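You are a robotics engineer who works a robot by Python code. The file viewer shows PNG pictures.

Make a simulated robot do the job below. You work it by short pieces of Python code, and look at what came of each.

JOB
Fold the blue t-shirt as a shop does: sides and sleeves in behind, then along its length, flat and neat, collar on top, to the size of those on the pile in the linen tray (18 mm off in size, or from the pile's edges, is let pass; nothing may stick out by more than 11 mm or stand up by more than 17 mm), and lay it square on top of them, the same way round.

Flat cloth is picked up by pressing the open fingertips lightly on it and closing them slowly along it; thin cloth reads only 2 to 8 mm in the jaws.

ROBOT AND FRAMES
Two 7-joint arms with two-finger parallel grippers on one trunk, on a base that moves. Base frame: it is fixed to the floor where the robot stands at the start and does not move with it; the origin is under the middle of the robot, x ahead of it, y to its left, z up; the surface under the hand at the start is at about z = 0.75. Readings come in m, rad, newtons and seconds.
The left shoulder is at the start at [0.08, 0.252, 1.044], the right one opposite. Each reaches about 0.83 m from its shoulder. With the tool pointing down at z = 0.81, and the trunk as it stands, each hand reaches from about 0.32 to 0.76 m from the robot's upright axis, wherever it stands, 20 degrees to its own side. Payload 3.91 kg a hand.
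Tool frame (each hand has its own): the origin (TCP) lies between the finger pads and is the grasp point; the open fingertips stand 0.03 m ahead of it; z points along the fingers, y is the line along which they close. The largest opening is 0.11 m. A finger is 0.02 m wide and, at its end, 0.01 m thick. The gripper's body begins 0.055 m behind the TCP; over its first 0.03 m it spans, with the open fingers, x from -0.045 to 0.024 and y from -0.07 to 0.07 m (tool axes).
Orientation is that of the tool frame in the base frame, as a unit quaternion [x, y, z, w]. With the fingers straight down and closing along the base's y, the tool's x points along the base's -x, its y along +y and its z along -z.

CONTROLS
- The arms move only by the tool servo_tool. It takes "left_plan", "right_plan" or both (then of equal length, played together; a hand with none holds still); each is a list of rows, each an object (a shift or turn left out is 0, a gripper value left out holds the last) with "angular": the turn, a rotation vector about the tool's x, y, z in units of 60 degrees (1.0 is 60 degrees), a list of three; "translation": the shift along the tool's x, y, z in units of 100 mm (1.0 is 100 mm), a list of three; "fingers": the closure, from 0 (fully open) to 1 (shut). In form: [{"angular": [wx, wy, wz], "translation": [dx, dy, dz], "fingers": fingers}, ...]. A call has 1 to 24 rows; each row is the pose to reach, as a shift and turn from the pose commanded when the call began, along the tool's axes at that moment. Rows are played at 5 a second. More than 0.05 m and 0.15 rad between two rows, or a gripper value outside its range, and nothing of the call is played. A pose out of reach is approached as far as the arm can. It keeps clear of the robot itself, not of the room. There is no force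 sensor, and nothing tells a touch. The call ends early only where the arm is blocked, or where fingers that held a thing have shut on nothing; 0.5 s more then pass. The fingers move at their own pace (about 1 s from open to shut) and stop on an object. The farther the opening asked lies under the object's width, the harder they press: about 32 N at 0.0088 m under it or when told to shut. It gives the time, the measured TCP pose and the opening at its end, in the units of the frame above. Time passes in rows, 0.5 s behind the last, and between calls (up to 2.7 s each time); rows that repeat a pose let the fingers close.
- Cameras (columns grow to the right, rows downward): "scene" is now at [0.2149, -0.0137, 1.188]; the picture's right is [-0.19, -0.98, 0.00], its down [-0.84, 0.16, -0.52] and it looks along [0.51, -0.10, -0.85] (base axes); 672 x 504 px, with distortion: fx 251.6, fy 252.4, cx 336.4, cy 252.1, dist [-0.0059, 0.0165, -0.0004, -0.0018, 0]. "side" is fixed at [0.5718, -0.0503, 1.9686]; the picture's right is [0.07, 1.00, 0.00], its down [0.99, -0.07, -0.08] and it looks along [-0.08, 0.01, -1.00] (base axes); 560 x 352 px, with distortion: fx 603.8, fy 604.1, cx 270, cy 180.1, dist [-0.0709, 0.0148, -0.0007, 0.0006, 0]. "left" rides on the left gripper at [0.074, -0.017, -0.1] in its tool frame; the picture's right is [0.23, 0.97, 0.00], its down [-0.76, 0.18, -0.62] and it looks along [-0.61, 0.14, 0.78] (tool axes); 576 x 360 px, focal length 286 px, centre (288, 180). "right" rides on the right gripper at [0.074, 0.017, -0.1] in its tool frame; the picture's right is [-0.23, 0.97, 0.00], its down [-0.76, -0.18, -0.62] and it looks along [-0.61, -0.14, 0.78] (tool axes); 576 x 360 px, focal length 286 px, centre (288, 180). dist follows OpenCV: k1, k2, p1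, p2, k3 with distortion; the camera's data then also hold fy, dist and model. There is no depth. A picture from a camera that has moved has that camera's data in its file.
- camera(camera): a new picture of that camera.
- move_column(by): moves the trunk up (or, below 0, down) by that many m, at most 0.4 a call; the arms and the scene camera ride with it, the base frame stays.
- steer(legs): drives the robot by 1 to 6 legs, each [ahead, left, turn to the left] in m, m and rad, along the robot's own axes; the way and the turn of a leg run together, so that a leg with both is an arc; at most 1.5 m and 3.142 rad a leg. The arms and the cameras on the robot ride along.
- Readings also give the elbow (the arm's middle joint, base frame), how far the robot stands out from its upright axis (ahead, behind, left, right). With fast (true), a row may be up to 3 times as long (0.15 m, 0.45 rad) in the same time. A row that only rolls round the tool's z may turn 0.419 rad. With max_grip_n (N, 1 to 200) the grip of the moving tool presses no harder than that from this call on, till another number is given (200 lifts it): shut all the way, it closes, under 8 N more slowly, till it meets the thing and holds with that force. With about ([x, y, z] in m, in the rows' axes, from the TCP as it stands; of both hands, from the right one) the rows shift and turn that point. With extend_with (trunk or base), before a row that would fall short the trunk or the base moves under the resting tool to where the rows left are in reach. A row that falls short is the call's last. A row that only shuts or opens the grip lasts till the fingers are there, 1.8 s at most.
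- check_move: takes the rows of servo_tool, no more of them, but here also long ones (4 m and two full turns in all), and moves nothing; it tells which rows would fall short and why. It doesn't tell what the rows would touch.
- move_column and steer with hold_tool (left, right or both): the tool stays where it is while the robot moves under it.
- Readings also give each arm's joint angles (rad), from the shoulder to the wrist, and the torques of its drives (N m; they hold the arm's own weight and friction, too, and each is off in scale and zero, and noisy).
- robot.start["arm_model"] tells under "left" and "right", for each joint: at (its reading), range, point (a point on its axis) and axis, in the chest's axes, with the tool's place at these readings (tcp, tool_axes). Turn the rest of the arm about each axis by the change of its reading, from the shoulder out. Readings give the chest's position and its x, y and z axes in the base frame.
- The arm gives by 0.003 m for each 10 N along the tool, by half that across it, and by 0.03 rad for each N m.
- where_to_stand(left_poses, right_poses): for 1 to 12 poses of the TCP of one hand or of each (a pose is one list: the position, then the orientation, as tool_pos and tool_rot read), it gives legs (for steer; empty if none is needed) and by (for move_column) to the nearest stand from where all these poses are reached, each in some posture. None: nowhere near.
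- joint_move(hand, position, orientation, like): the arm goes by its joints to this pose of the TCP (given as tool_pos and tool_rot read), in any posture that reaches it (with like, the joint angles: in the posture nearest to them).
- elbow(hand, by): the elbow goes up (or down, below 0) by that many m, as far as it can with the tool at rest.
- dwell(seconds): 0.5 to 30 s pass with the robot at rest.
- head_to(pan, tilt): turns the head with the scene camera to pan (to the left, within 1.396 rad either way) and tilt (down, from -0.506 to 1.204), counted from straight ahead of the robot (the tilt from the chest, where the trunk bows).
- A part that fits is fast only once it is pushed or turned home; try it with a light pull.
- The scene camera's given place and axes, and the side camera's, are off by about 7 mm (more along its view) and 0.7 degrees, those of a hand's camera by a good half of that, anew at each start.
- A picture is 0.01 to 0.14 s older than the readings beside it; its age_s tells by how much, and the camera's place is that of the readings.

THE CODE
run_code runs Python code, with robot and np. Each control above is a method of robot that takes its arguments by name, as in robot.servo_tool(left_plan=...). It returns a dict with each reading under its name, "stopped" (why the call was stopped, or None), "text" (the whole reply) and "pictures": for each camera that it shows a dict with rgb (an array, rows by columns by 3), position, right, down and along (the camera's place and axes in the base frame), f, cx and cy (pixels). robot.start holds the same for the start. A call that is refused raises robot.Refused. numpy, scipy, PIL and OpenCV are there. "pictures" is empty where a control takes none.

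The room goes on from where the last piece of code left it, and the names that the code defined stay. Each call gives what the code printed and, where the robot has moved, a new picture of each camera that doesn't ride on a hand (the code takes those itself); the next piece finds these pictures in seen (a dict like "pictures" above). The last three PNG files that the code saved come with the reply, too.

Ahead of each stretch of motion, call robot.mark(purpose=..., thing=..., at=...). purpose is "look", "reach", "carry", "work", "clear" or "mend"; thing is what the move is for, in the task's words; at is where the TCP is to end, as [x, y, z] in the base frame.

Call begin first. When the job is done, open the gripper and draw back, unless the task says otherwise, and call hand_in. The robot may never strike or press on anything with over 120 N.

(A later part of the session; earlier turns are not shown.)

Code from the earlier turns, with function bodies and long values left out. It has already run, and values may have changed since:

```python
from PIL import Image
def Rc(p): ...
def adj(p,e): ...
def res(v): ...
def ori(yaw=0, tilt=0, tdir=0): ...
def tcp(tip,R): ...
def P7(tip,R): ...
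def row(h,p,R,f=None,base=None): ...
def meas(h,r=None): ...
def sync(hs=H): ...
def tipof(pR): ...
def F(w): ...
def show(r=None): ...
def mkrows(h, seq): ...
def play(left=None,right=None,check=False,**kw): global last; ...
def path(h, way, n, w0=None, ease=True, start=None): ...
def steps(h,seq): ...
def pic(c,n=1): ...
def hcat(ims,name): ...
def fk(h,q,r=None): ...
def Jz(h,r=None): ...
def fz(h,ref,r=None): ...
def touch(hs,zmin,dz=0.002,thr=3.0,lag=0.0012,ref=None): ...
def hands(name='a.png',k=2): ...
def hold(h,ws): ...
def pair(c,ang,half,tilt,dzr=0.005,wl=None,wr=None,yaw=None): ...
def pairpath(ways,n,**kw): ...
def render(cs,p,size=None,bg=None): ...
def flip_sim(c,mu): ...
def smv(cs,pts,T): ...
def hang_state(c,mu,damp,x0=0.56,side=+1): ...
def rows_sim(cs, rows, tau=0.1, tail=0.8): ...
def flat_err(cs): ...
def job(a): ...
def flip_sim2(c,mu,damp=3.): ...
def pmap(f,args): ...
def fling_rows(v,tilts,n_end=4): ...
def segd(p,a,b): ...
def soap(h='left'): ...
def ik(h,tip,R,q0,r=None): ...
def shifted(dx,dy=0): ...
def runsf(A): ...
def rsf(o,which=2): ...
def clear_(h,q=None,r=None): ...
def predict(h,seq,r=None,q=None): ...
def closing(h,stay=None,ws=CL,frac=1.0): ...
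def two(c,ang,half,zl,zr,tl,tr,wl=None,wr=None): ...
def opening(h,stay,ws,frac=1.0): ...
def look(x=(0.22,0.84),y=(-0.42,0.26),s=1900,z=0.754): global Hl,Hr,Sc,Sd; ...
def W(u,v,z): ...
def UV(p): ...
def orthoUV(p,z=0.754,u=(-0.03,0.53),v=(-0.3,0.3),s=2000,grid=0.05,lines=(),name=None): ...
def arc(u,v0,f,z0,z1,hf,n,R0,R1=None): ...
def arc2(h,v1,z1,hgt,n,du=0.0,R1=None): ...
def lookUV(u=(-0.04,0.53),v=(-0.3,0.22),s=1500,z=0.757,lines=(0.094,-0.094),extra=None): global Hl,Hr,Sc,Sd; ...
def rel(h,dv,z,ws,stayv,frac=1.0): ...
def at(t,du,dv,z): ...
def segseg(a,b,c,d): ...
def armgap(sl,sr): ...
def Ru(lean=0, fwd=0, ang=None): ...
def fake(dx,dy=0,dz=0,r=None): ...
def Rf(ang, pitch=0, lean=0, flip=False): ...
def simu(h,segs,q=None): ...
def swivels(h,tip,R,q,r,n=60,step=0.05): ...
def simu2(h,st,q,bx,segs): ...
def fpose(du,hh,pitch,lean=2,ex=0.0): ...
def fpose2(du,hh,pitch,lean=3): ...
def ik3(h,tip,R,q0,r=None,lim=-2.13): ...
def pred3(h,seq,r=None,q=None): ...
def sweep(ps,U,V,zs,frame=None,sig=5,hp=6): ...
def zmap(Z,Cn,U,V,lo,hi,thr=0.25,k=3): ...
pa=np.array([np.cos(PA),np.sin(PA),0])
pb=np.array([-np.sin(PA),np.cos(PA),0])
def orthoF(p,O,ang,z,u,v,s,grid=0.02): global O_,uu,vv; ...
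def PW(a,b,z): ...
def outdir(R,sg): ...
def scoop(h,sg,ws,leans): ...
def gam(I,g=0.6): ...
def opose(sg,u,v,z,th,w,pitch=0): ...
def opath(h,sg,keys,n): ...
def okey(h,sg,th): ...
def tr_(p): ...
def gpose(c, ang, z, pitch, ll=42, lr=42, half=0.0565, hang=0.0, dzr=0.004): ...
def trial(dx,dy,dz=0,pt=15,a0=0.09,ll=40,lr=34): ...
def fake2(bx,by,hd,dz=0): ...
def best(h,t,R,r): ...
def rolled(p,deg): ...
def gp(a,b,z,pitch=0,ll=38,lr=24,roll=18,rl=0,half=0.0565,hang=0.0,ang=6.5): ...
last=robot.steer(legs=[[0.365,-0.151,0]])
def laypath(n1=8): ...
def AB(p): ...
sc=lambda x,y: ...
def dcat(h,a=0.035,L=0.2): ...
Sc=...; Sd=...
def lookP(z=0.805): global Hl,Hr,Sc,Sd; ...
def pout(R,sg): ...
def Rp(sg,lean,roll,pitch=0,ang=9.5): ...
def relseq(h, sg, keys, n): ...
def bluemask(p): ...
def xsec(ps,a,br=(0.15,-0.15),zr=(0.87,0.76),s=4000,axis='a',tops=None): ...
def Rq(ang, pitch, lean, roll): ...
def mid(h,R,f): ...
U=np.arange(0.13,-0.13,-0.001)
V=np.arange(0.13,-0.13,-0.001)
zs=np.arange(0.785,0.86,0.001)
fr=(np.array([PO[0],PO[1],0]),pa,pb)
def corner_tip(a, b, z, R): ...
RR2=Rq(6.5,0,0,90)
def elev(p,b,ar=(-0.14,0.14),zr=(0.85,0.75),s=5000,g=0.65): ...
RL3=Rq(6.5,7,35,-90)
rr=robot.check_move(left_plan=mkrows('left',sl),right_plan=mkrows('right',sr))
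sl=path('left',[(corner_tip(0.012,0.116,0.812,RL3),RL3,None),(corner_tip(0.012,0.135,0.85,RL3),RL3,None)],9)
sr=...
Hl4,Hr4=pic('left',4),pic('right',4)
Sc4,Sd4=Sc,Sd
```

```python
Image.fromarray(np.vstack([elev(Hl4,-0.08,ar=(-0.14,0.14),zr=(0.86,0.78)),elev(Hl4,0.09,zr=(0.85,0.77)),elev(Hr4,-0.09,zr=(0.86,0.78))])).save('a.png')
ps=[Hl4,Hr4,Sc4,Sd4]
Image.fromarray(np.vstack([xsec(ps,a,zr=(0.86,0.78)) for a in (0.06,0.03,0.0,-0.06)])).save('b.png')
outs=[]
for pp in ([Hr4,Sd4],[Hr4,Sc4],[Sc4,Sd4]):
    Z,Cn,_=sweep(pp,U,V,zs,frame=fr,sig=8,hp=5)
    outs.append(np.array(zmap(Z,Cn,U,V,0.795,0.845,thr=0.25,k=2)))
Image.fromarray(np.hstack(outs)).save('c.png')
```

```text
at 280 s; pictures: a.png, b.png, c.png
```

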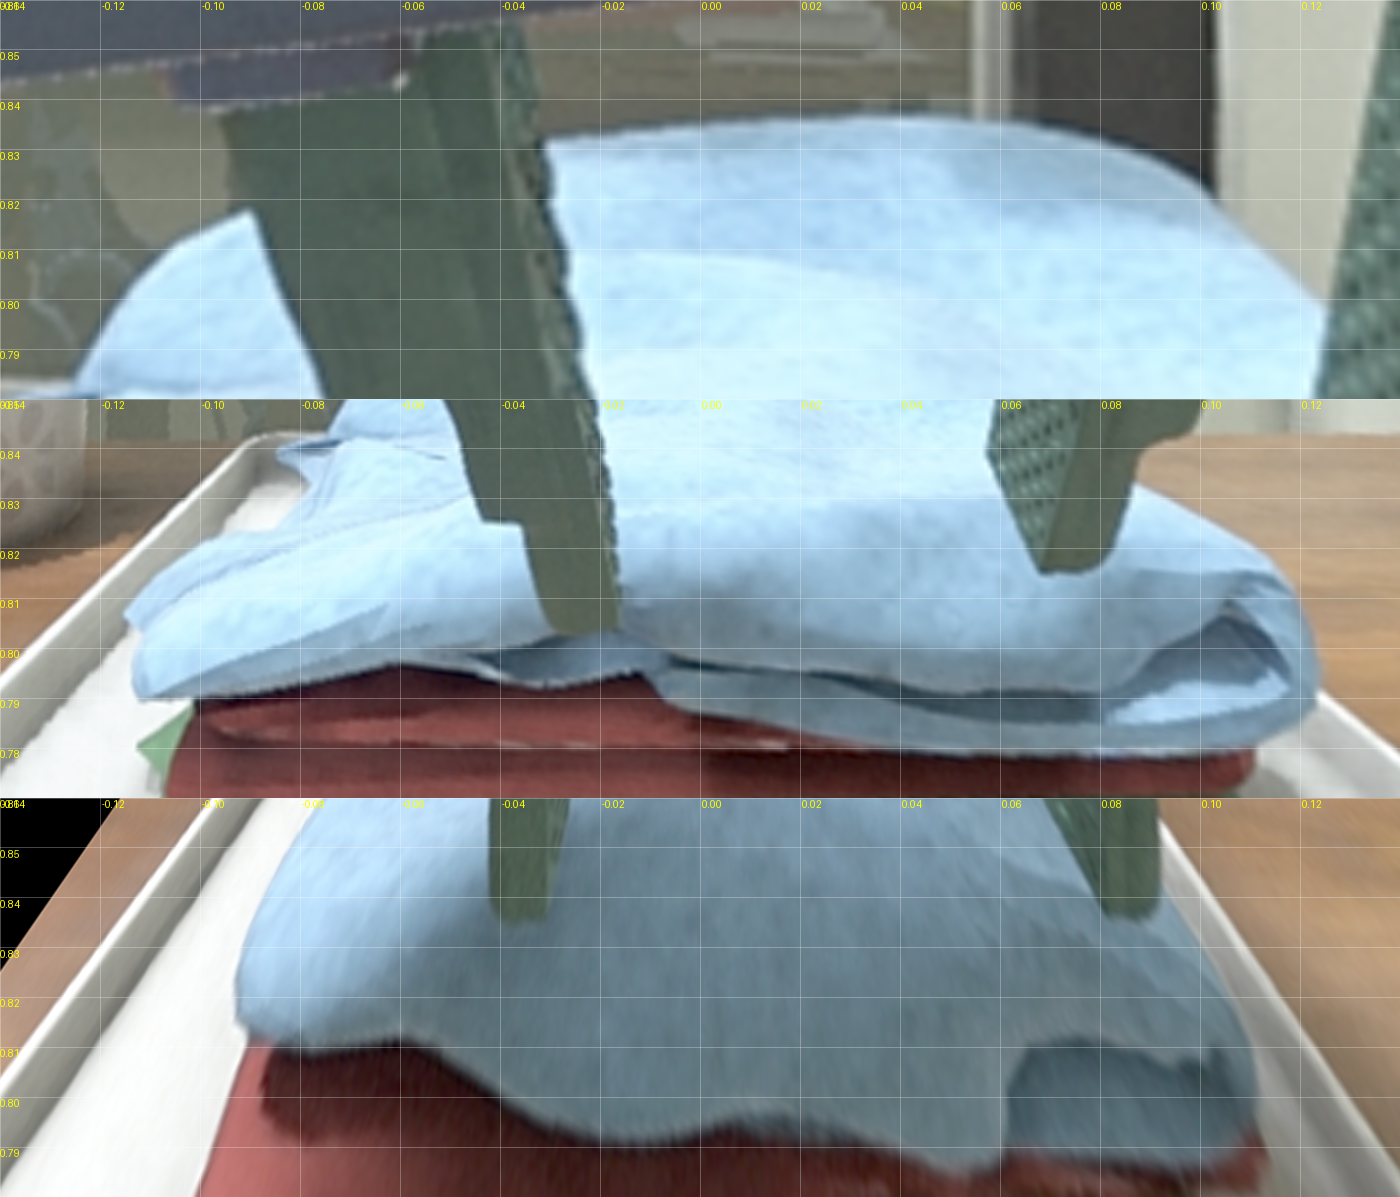

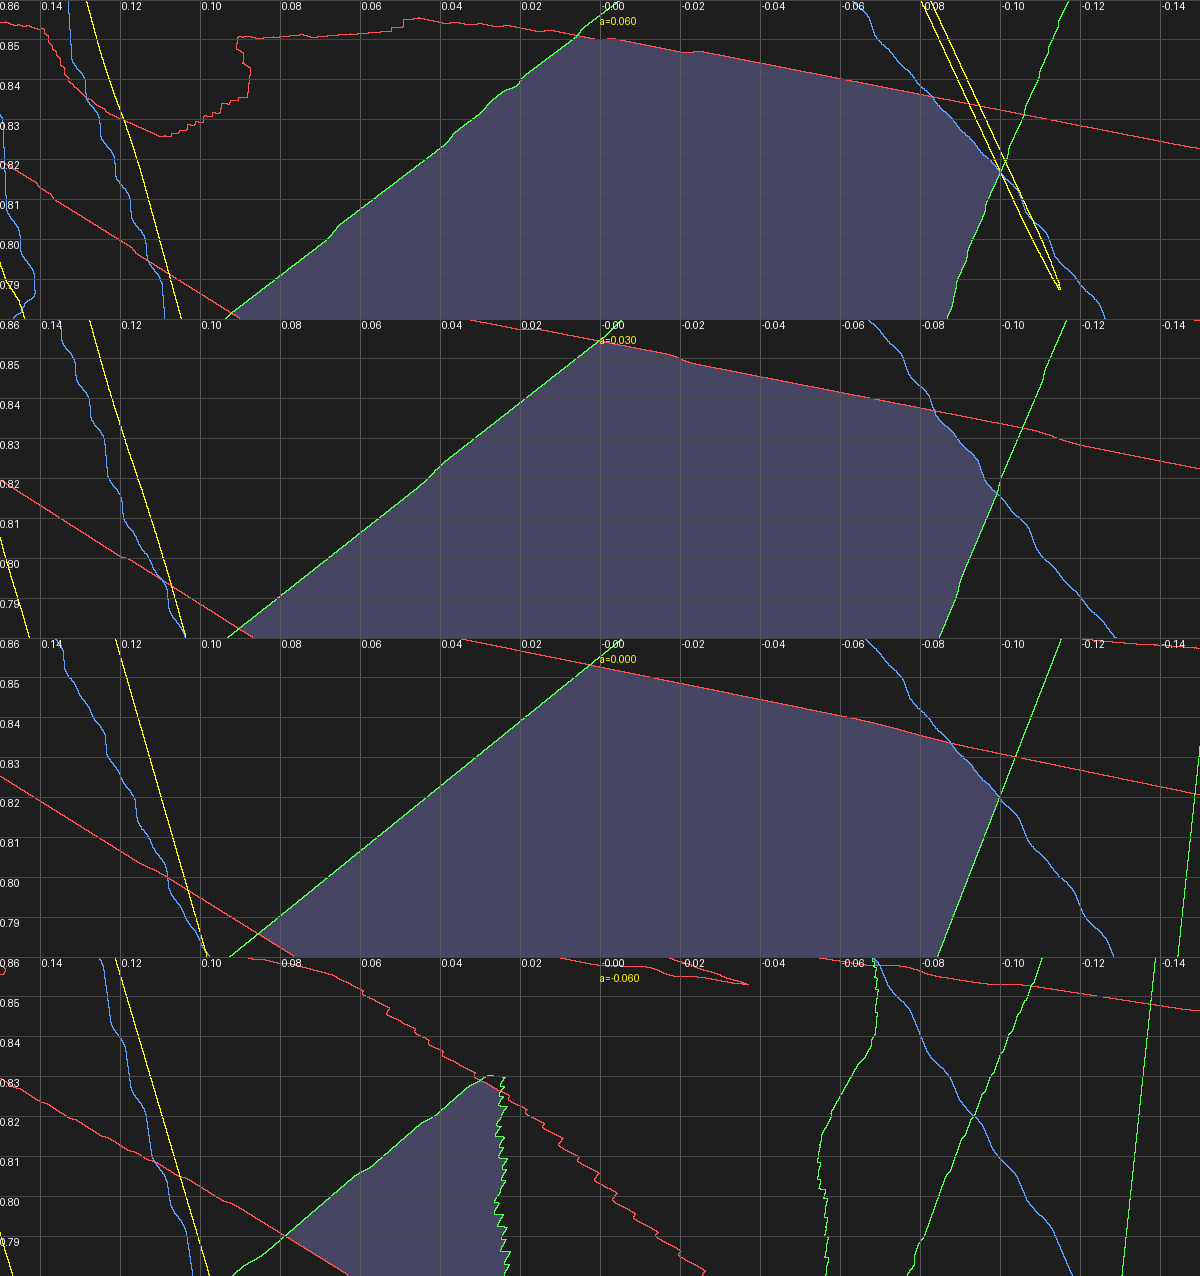

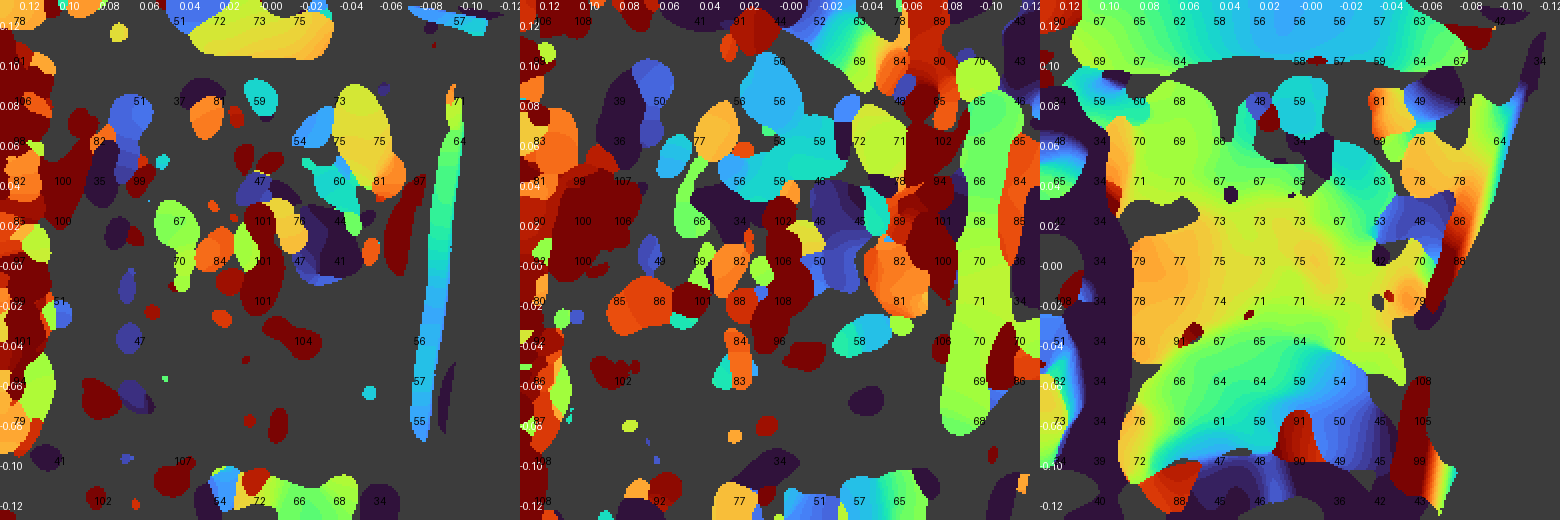

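```python
ref=last
sr=path('right',[(PW(0.028,-0.078,0.842),RR2,0.045),(PW(0.028,-0.077,0.814),RR2,0.045)],8)
robot.mark(purpose='work',thing='press the right edge of the blue t-shirt flat',at=[float(x) for x in tcp(PW(0.028,-0.077,0.81),RR2)])
r=play(right=sr);show();print('F',fz('right',ref))
lookP(0.815)
```

```text
t 282.1 stopped None base [0.0991, -0.2014, -0.001]
left tip [ 0.6358 -0.3465  0.8455] err mm [-2.8 -0.3  1.2] rot [-0.    -0.003  0.005] w 0.0557 elb [0.41, 0.0201, 1.039] q [1.22, -0.0, -1.18, 1.11, 1.06, -1.0, -0.57] tq [22.98, -7.43, 3.18, 3.46, 0.38, 0.44, -0.22]
right tip [ 0.6787 -0.5632  0.8154] err mm [0.1 0.2 1.4] rot [-0.003 -0.003  0.003] w 0.0451 elb [0.3792, -0.6269, 1.079] q [1.26, 0.62, -1.03, 1.02, 1.08, -1.47, -1.39] tq [18.65, 2.93, 4.89, 1.03, 0.12, -0.09, 0.1]
F 2.61826302205998
at 282 s; pictures: scene, side, c.png, b.png, a.png
```

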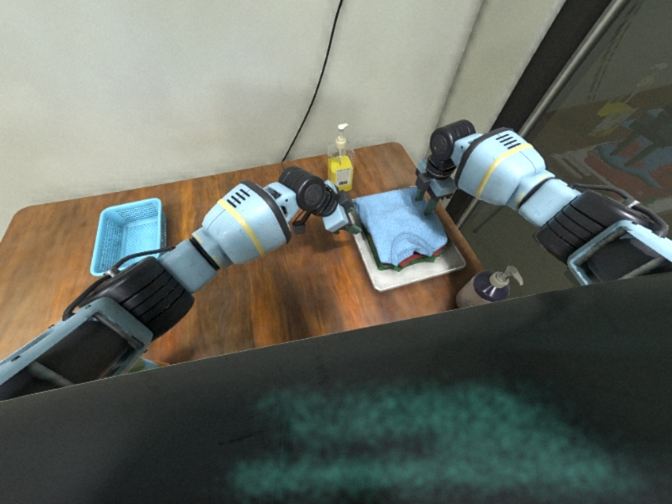

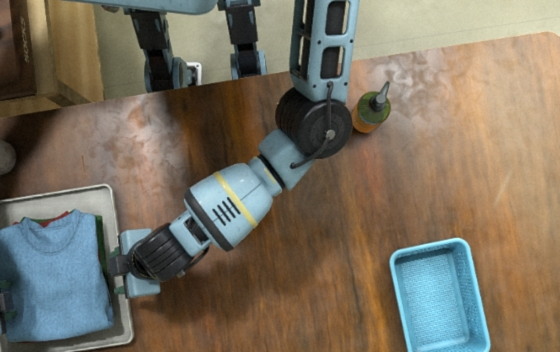

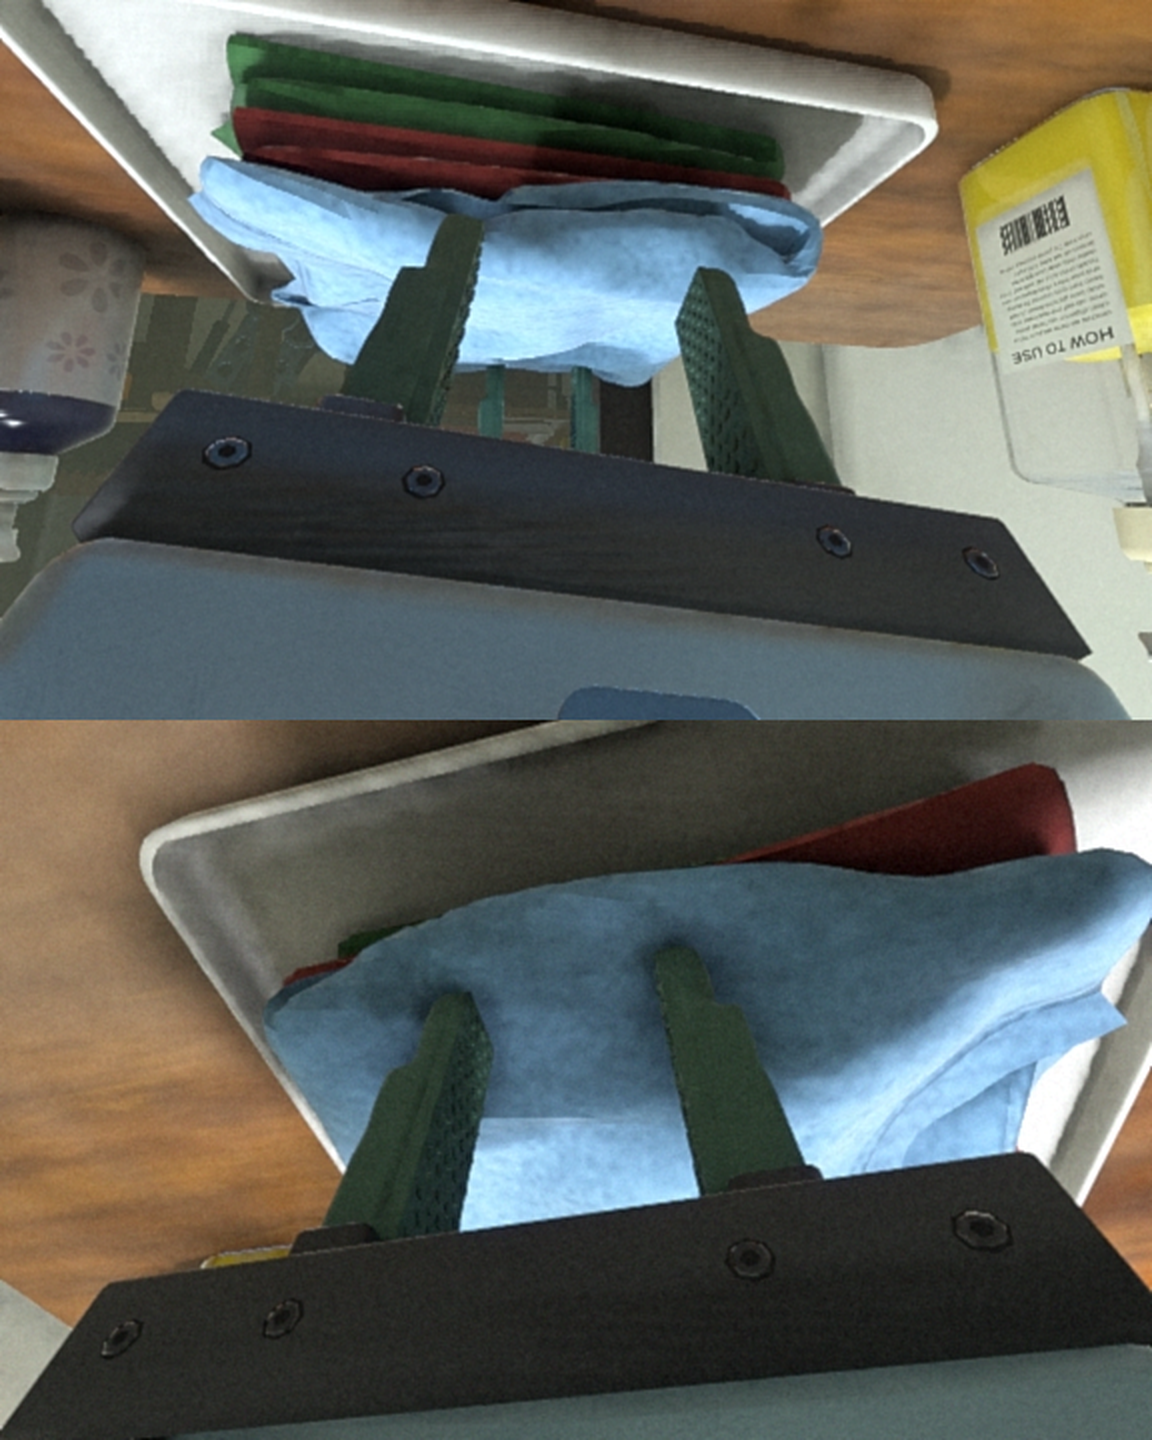

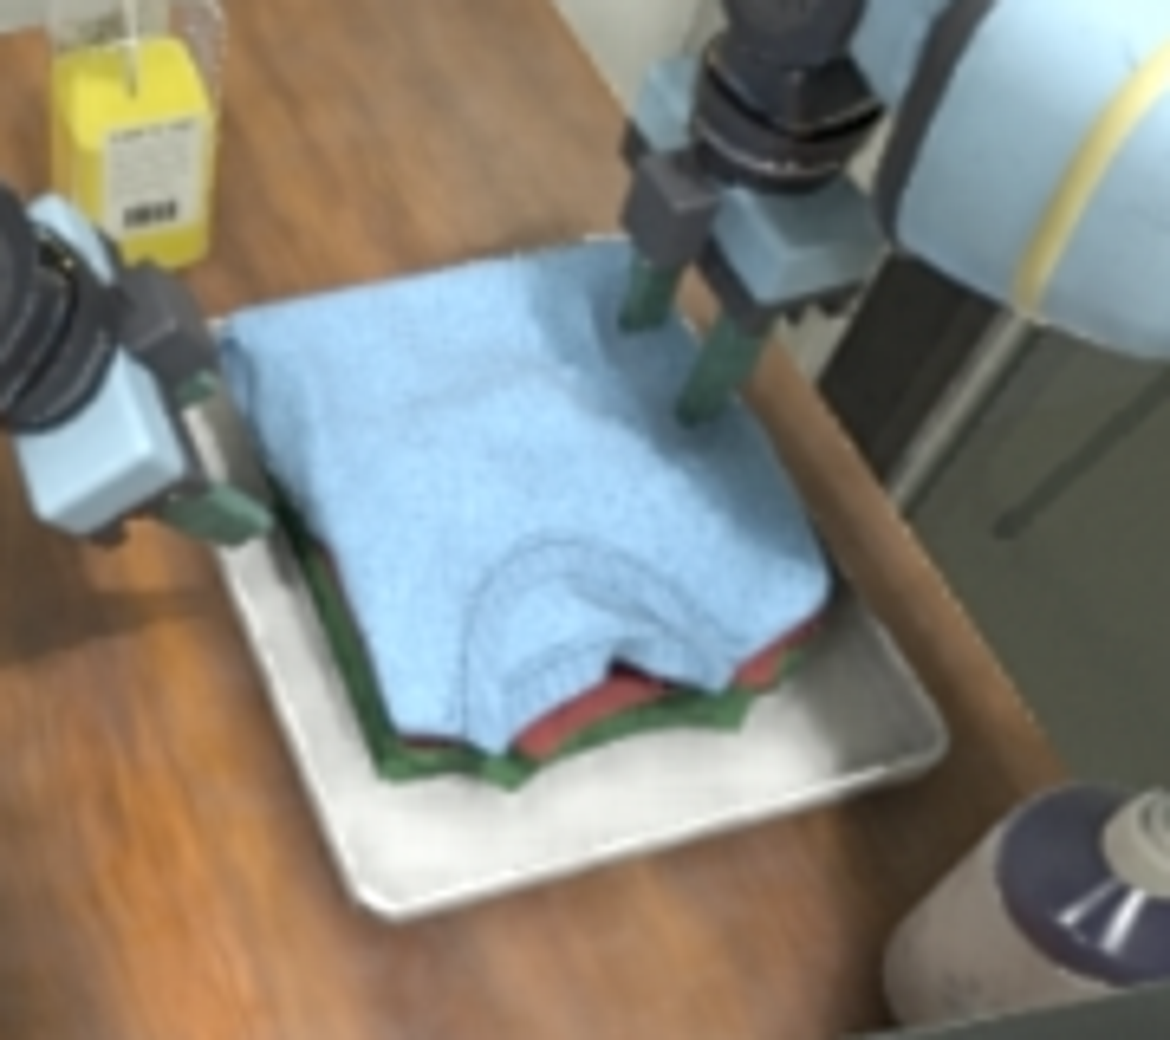

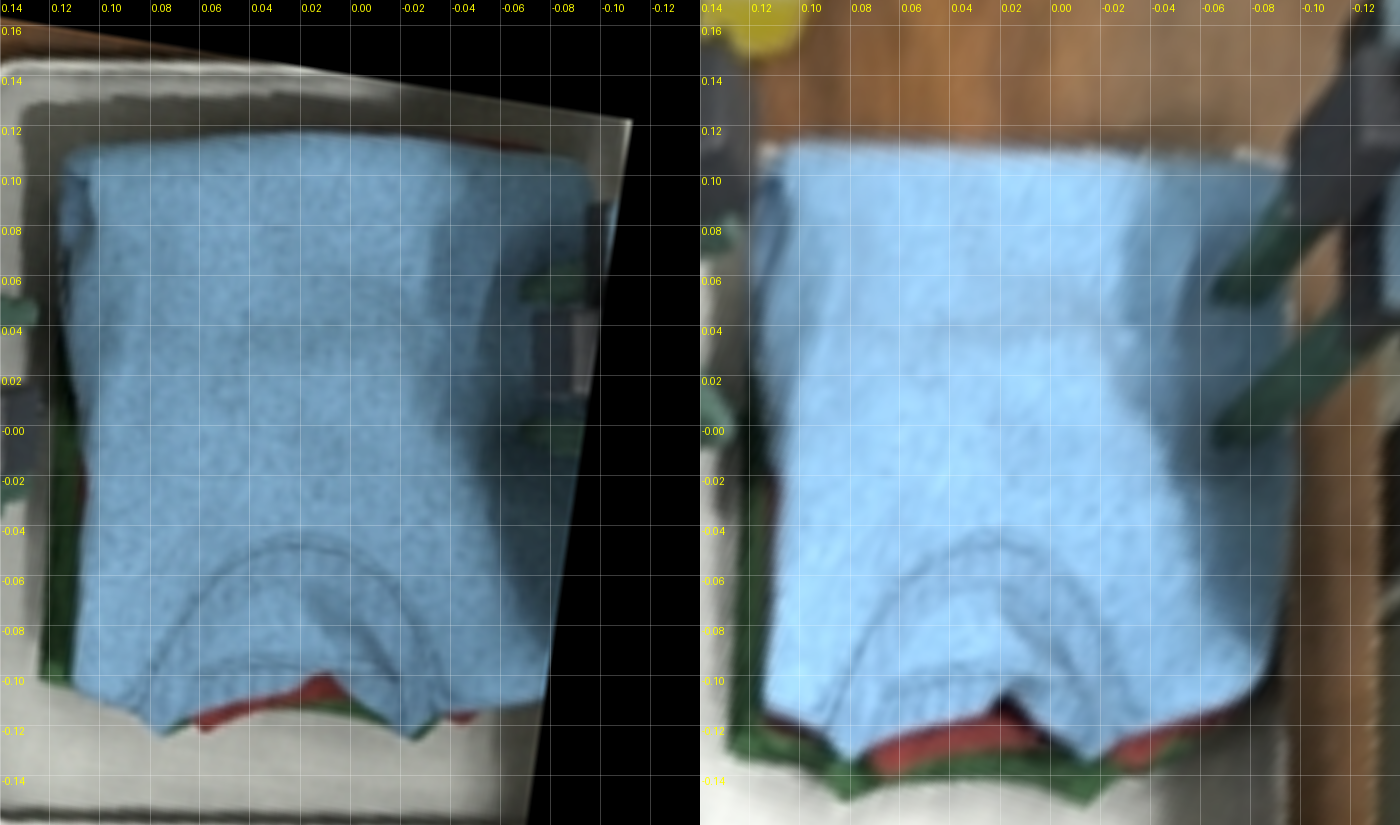

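```python
touch(['right'],0.803,dz=0.003,thr=6.0,lag=0.0016,ref=ref)
Hr5=pic('right',2)
Image.fromarray(gam(Hr5['rgb'],0.7)).resize((1152,720),Image.LANCZOS).save('a.png')
```

```text
right z 0.8110 lag 0.4 mm  F 4.1
right z 0.8080 lag 0.6 mm  F 4.7
right z 0.8050 lag 1.6 mm  F 6.4
at 284 s; pictures: scene, side, a.png
```

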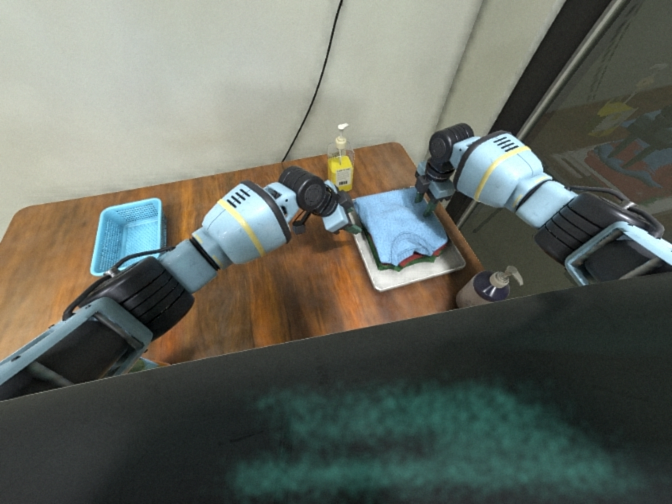

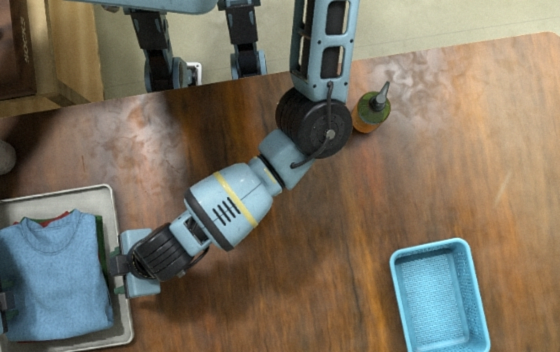

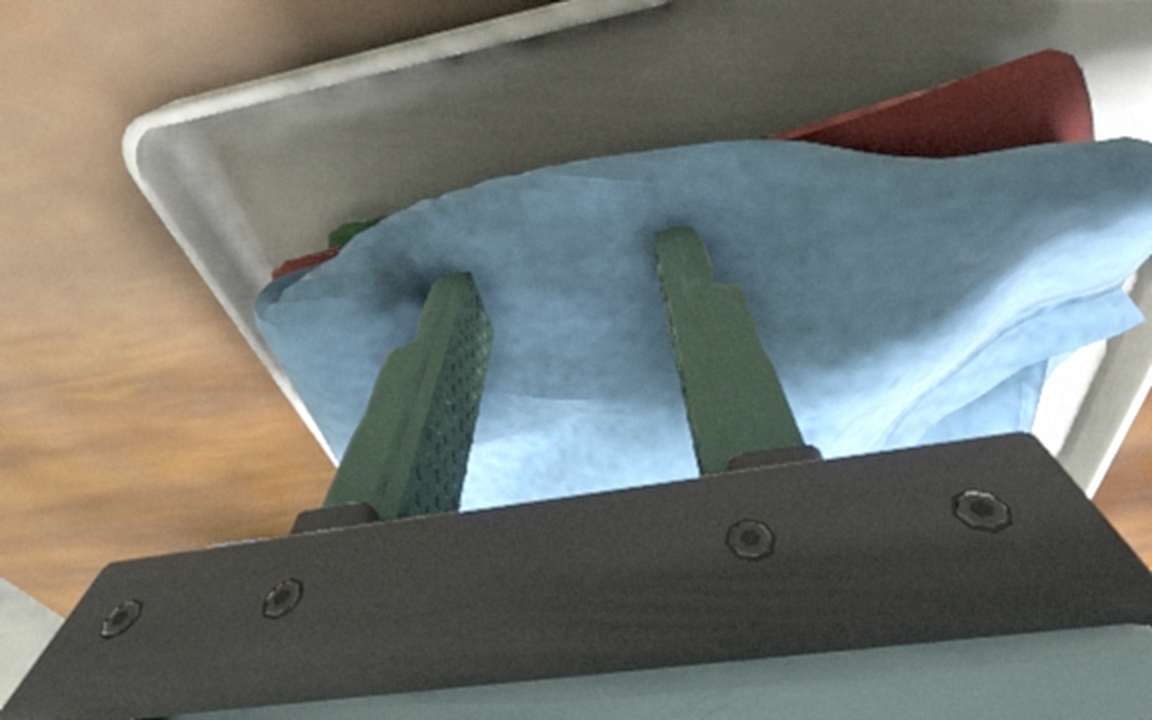

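```python
sr=path('right',[(PW(0.028,-0.078,0.842),RR2,0.045),(PW(0.0,-0.08,0.868),RR2,0.045)],7)
robot.mark(purpose='clear',thing='right edge of the blue t-shirt',at=[float(x) for x in tcp(sr[-1][0],RR2)])
r=play(right=sr);lookP(0.818)
Hl5,Hr5=pic('left',4),pic('right',4);Sc5,Sd5=Sc,Sd
ps=[Hl5,Hr5,Sc5,Sd5]
Image.fromarray(np.vstack([elev(Hl5,-0.08,ar=(-0.14,0.14),zr=(0.86,0.78),s=4000)[:,:1120]]+[xsec(ps,a,br=(0.14,-0.14),zr=(0.85,0.79)) [:,:1120] for a in (0.06,0.03,0.0)])).save('b.png')
```

```text
at 285 s; pictures: scene, side, c.png, a.png, b.png
```

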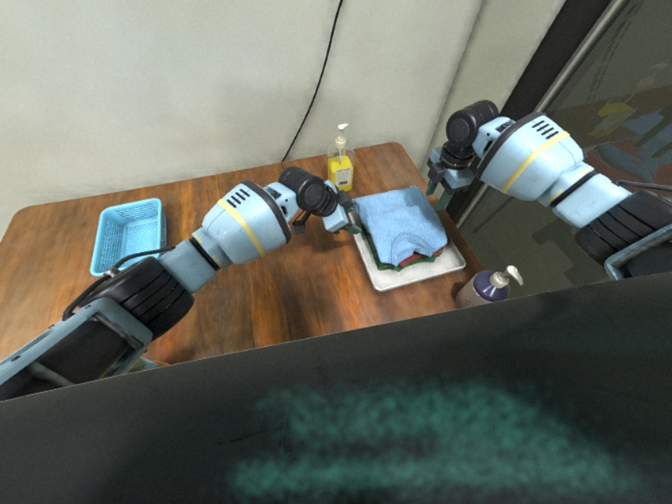

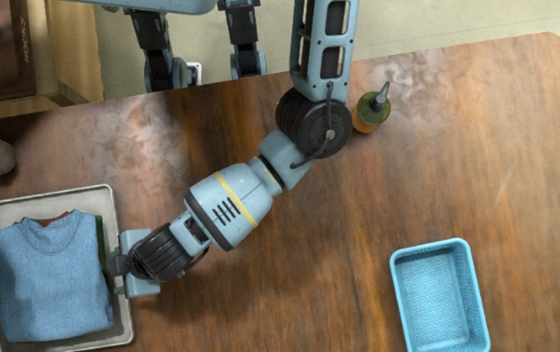

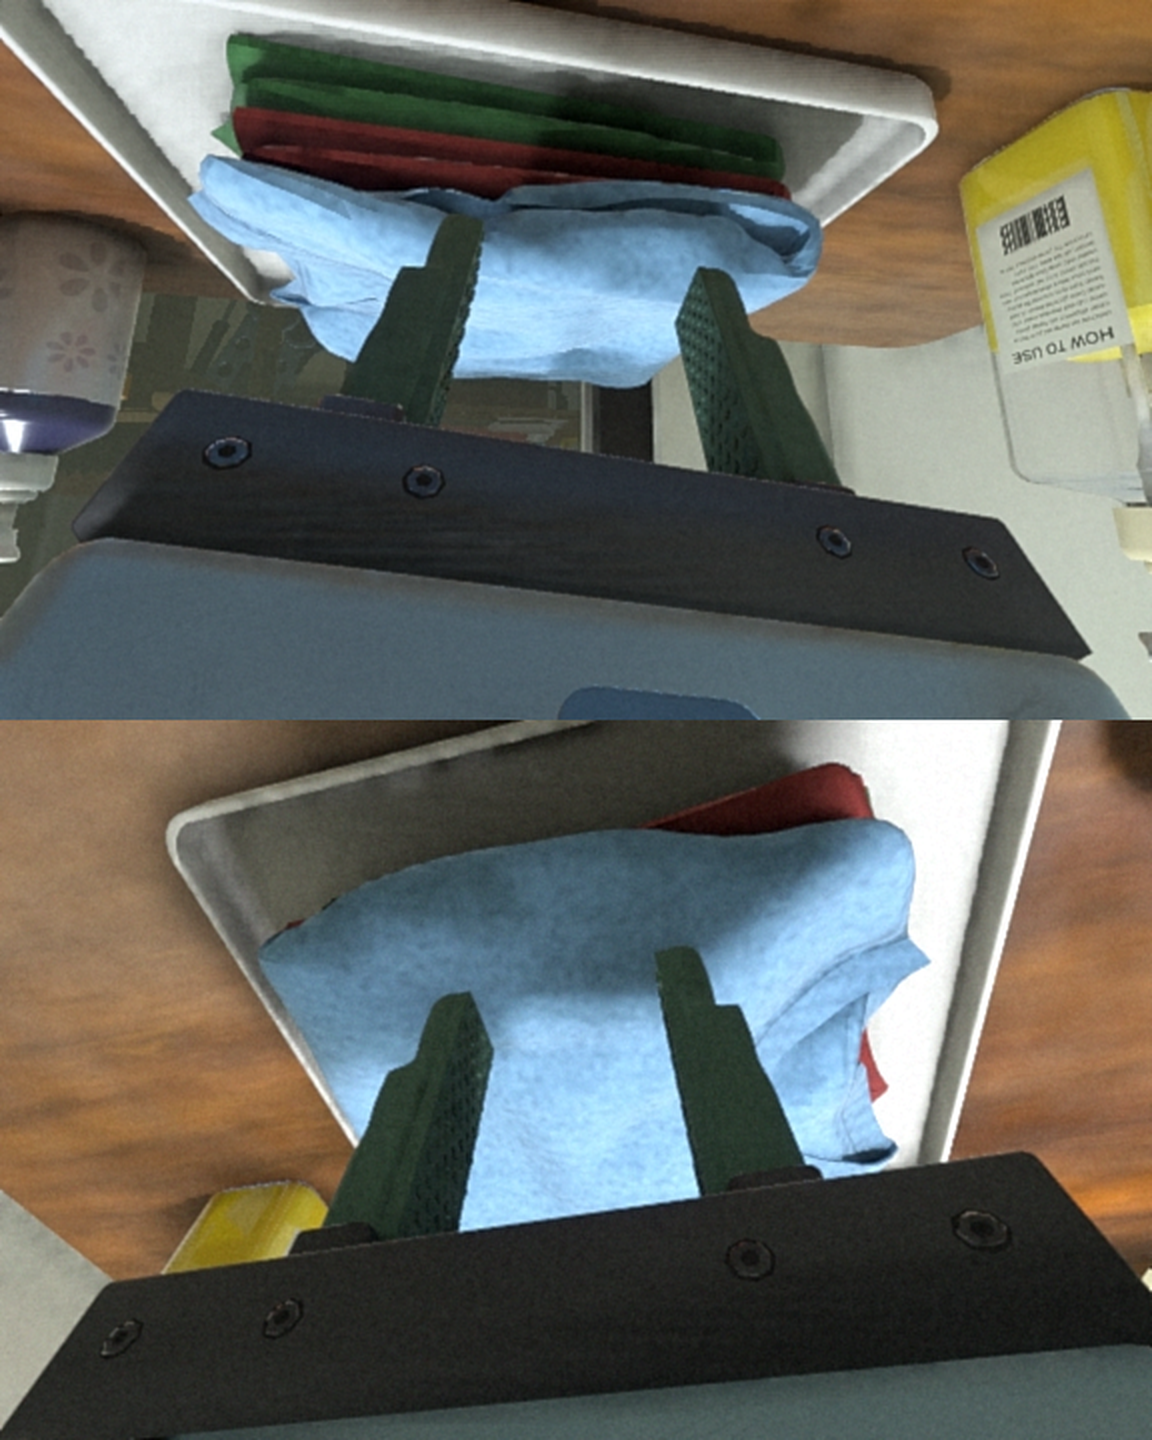

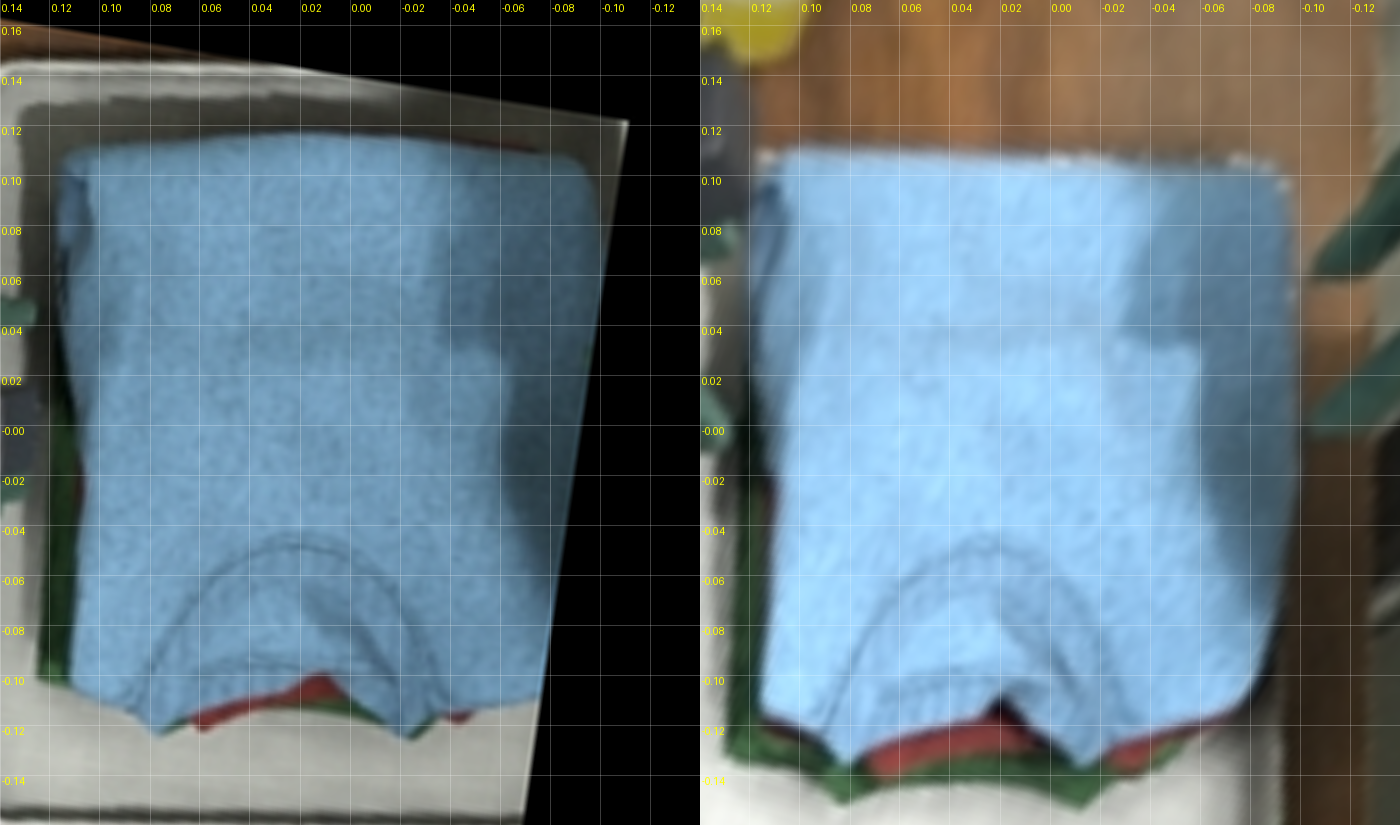

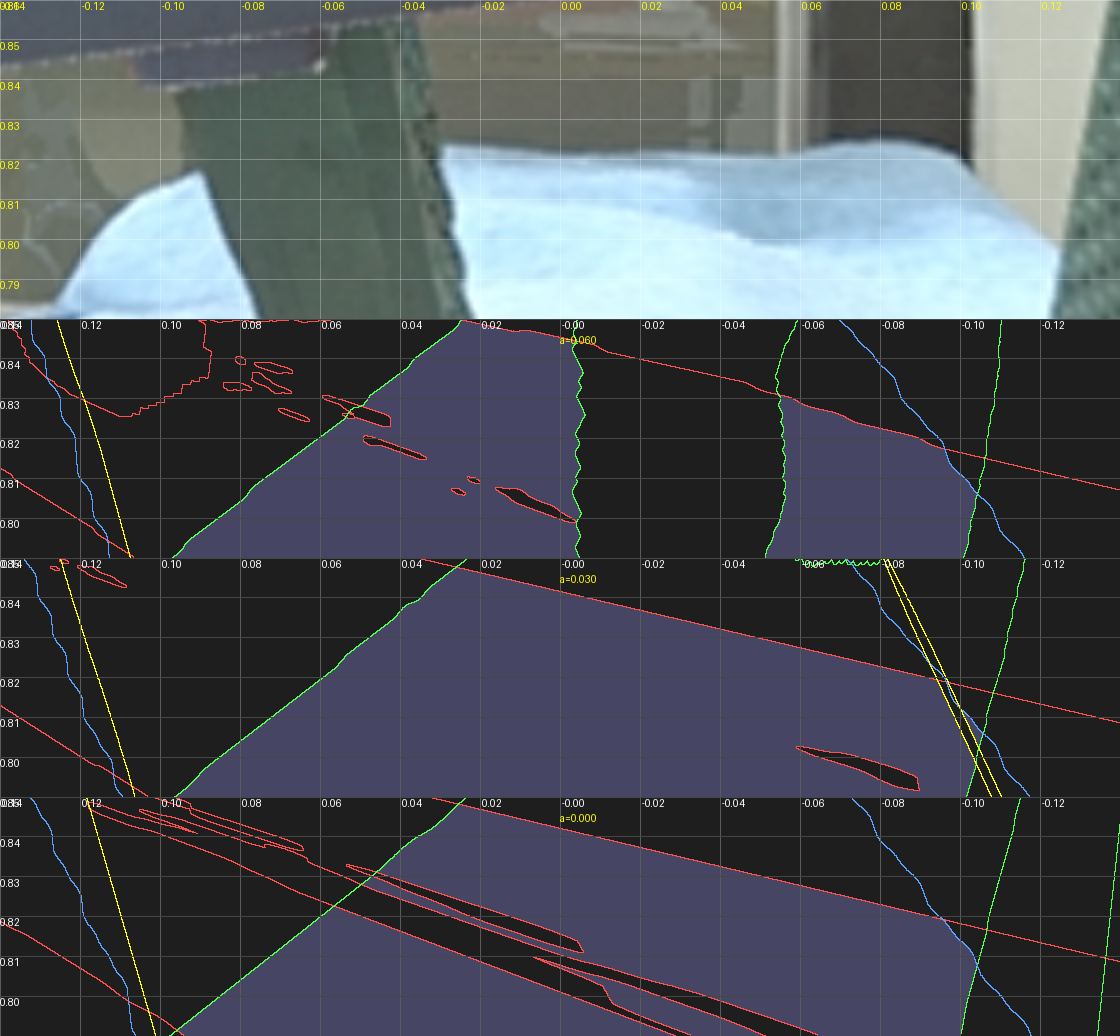

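```python
def level(pitch,lean):
    best=min(np.arange(-130,-60,0.5),key=lambda r:abs(Rq(6.5,pitch,lean,r).apply([0,1,0])[2]));return Rq(6.5,pitch,lean,best),best
def low_tip(a,b,z,R): return PW(a,b,z)-R.apply([0.01,0,0])  # the finger's lower (+x) end corner at (a,b,z)
for pitch,lean in ((8,35),(12,33),(15,30),(18,28)):
    RL4,ro=level(pitch,lean)
    s=path('left',[(low_tip(-0.008,0.08,0.845,RL4),RL4,None),(low_tip(-0.008,0.074,0.81,RL4),RL4,None),(low_tip(-0.008,0.068,0.81,RL4),RL4,None)],12)
    print(pitch,lean,ro,pred3('left',s)[1:],(np.array([pa,pb,[0,0,1]])@RL4.as_matrix()).T.round(2).tolist())
sr=path('right',[(PW(-0.002,-0.02,0.85),RR2,None),(PW(-0.002,-0.015,0.815),RR2,None)],12)
print(pred3('right',sr),armgap(s,sr))
```

```text
8 35 -104.0 (array([ 0.39 , -0.081,  1.056]), array([ 1.23, -0.32, -1.17,  0.67,  1.02, -0.86, -0.45]), np.float64(0.0002)) [[-0.16, 0.79, -0.58], [0.98, 0.2, -0.0], [0.11, -0.57, -0.81]]
12 33 -111.5 (array([ 0.388, -0.079,  1.051]), array([ 1.21, -0.31, -1.19,  0.73,  0.9 , -0.87, -0.24]), np.float64(0.0002)) [[-0.25, 0.78, -0.57], [0.95, 0.31, -0.0], [0.17, -0.54, -0.82]]
15 30 -118.0 (array([ 0.386, -0.084,  1.052]), array([ 1.21, -0.33, -1.21,  0.74,  0.79, -0.89, -0.06]), np.float64(0.0001)) [[-0.34, 0.76, -0.55], [0.91, 0.41, 0.0], [0.22, -0.5, -0.84]]
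18 28 -124.5 (array([ 0.383, -0.086,  1.049]), array([ 1.2 , -0.33, -1.21,  0.76,  0.69, -0.91,  0.11]), np.float64(0.0001)) [[-0.42, 0.73, -0.54], [0.87, 0.5, 0.0], [0.27, -0.47, -0.84]]
([0.164, 0.162, 0.159, 0.156, 0.153, 0.15, 0.147, 0.145, 0.141, 0.137, 0.133, 0.13], array([ 0.363, -0.635,  1.063]), array([ 1.18,  0.65, -1.03,  1.3 ,  1.05, -1.53, -1.16]), np.float64(0.0001)) [0.229 0.211 0.192 0.171 0.151 0.134 0.121 0.112 0.105 0.101 0.098 0.09 ]
at 285 s; pictures: none, as the robot has not moved
```

```python
RL4,ro=level(8,35)
ref=last
sl=path('left',[(low_tip(-0.006,0.085,0.846,RL4),RL4,None),(low_tip(-0.008,0.076,0.811,RL4),RL4,None)],9)
sr=path('right',[(PW(-0.004,-0.026,0.848),RR2,None),(PW(-0.004,-0.022,0.815),RR2,None)],9)
rr=robot.check_move(left_plan=mkrows('left',sl),right_plan=mkrows('right',sr));print(rr['text'])
if 'every row' in rr['text']:
    robot.mark(purpose='work',thing='press the chest of the blue t-shirt flat',at=[float(x) for x in tcp(sr[-1][0],RR2)])
    r=play(sl,sr);show();print('F',fz('left',ref),fz('right',ref));lookP(0.815)
```

```text
every row is in reach
t 287.6 stopped None base [0.0991, -0.2014, -0.001]
left tip [ 0.6249 -0.4228  0.8177] err mm [-3.   0.4  0.8] rot [-0.004  0.001 -0.004] w 0.0557 elb [0.391, -0.0659, 1.046] q [1.2, -0.27, -1.16, 0.76, 0.99, -0.89, -0.42] tq [21.5, -10.16, 1.56, 4.21, 0.28, 0.46, -0.11]
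right tip [ 0.6407 -0.5124  0.8155] err mm [0.1 0.  0.5] rot [-0.003 -0.003  0.003] w 0.0451 elb [0.3609, -0.6402, 1.0669] q [1.19, 0.67, -1.05, 1.31, 1.06, -1.51, -1.17] tq [17.99, 3.61, 6.09, 2.19, 0.14, -0.12, 0.15]
F 0.41858021760338415 0.3475013221926392
at 288 s; pictures: scene, side, c.png, b.png, a.png
```

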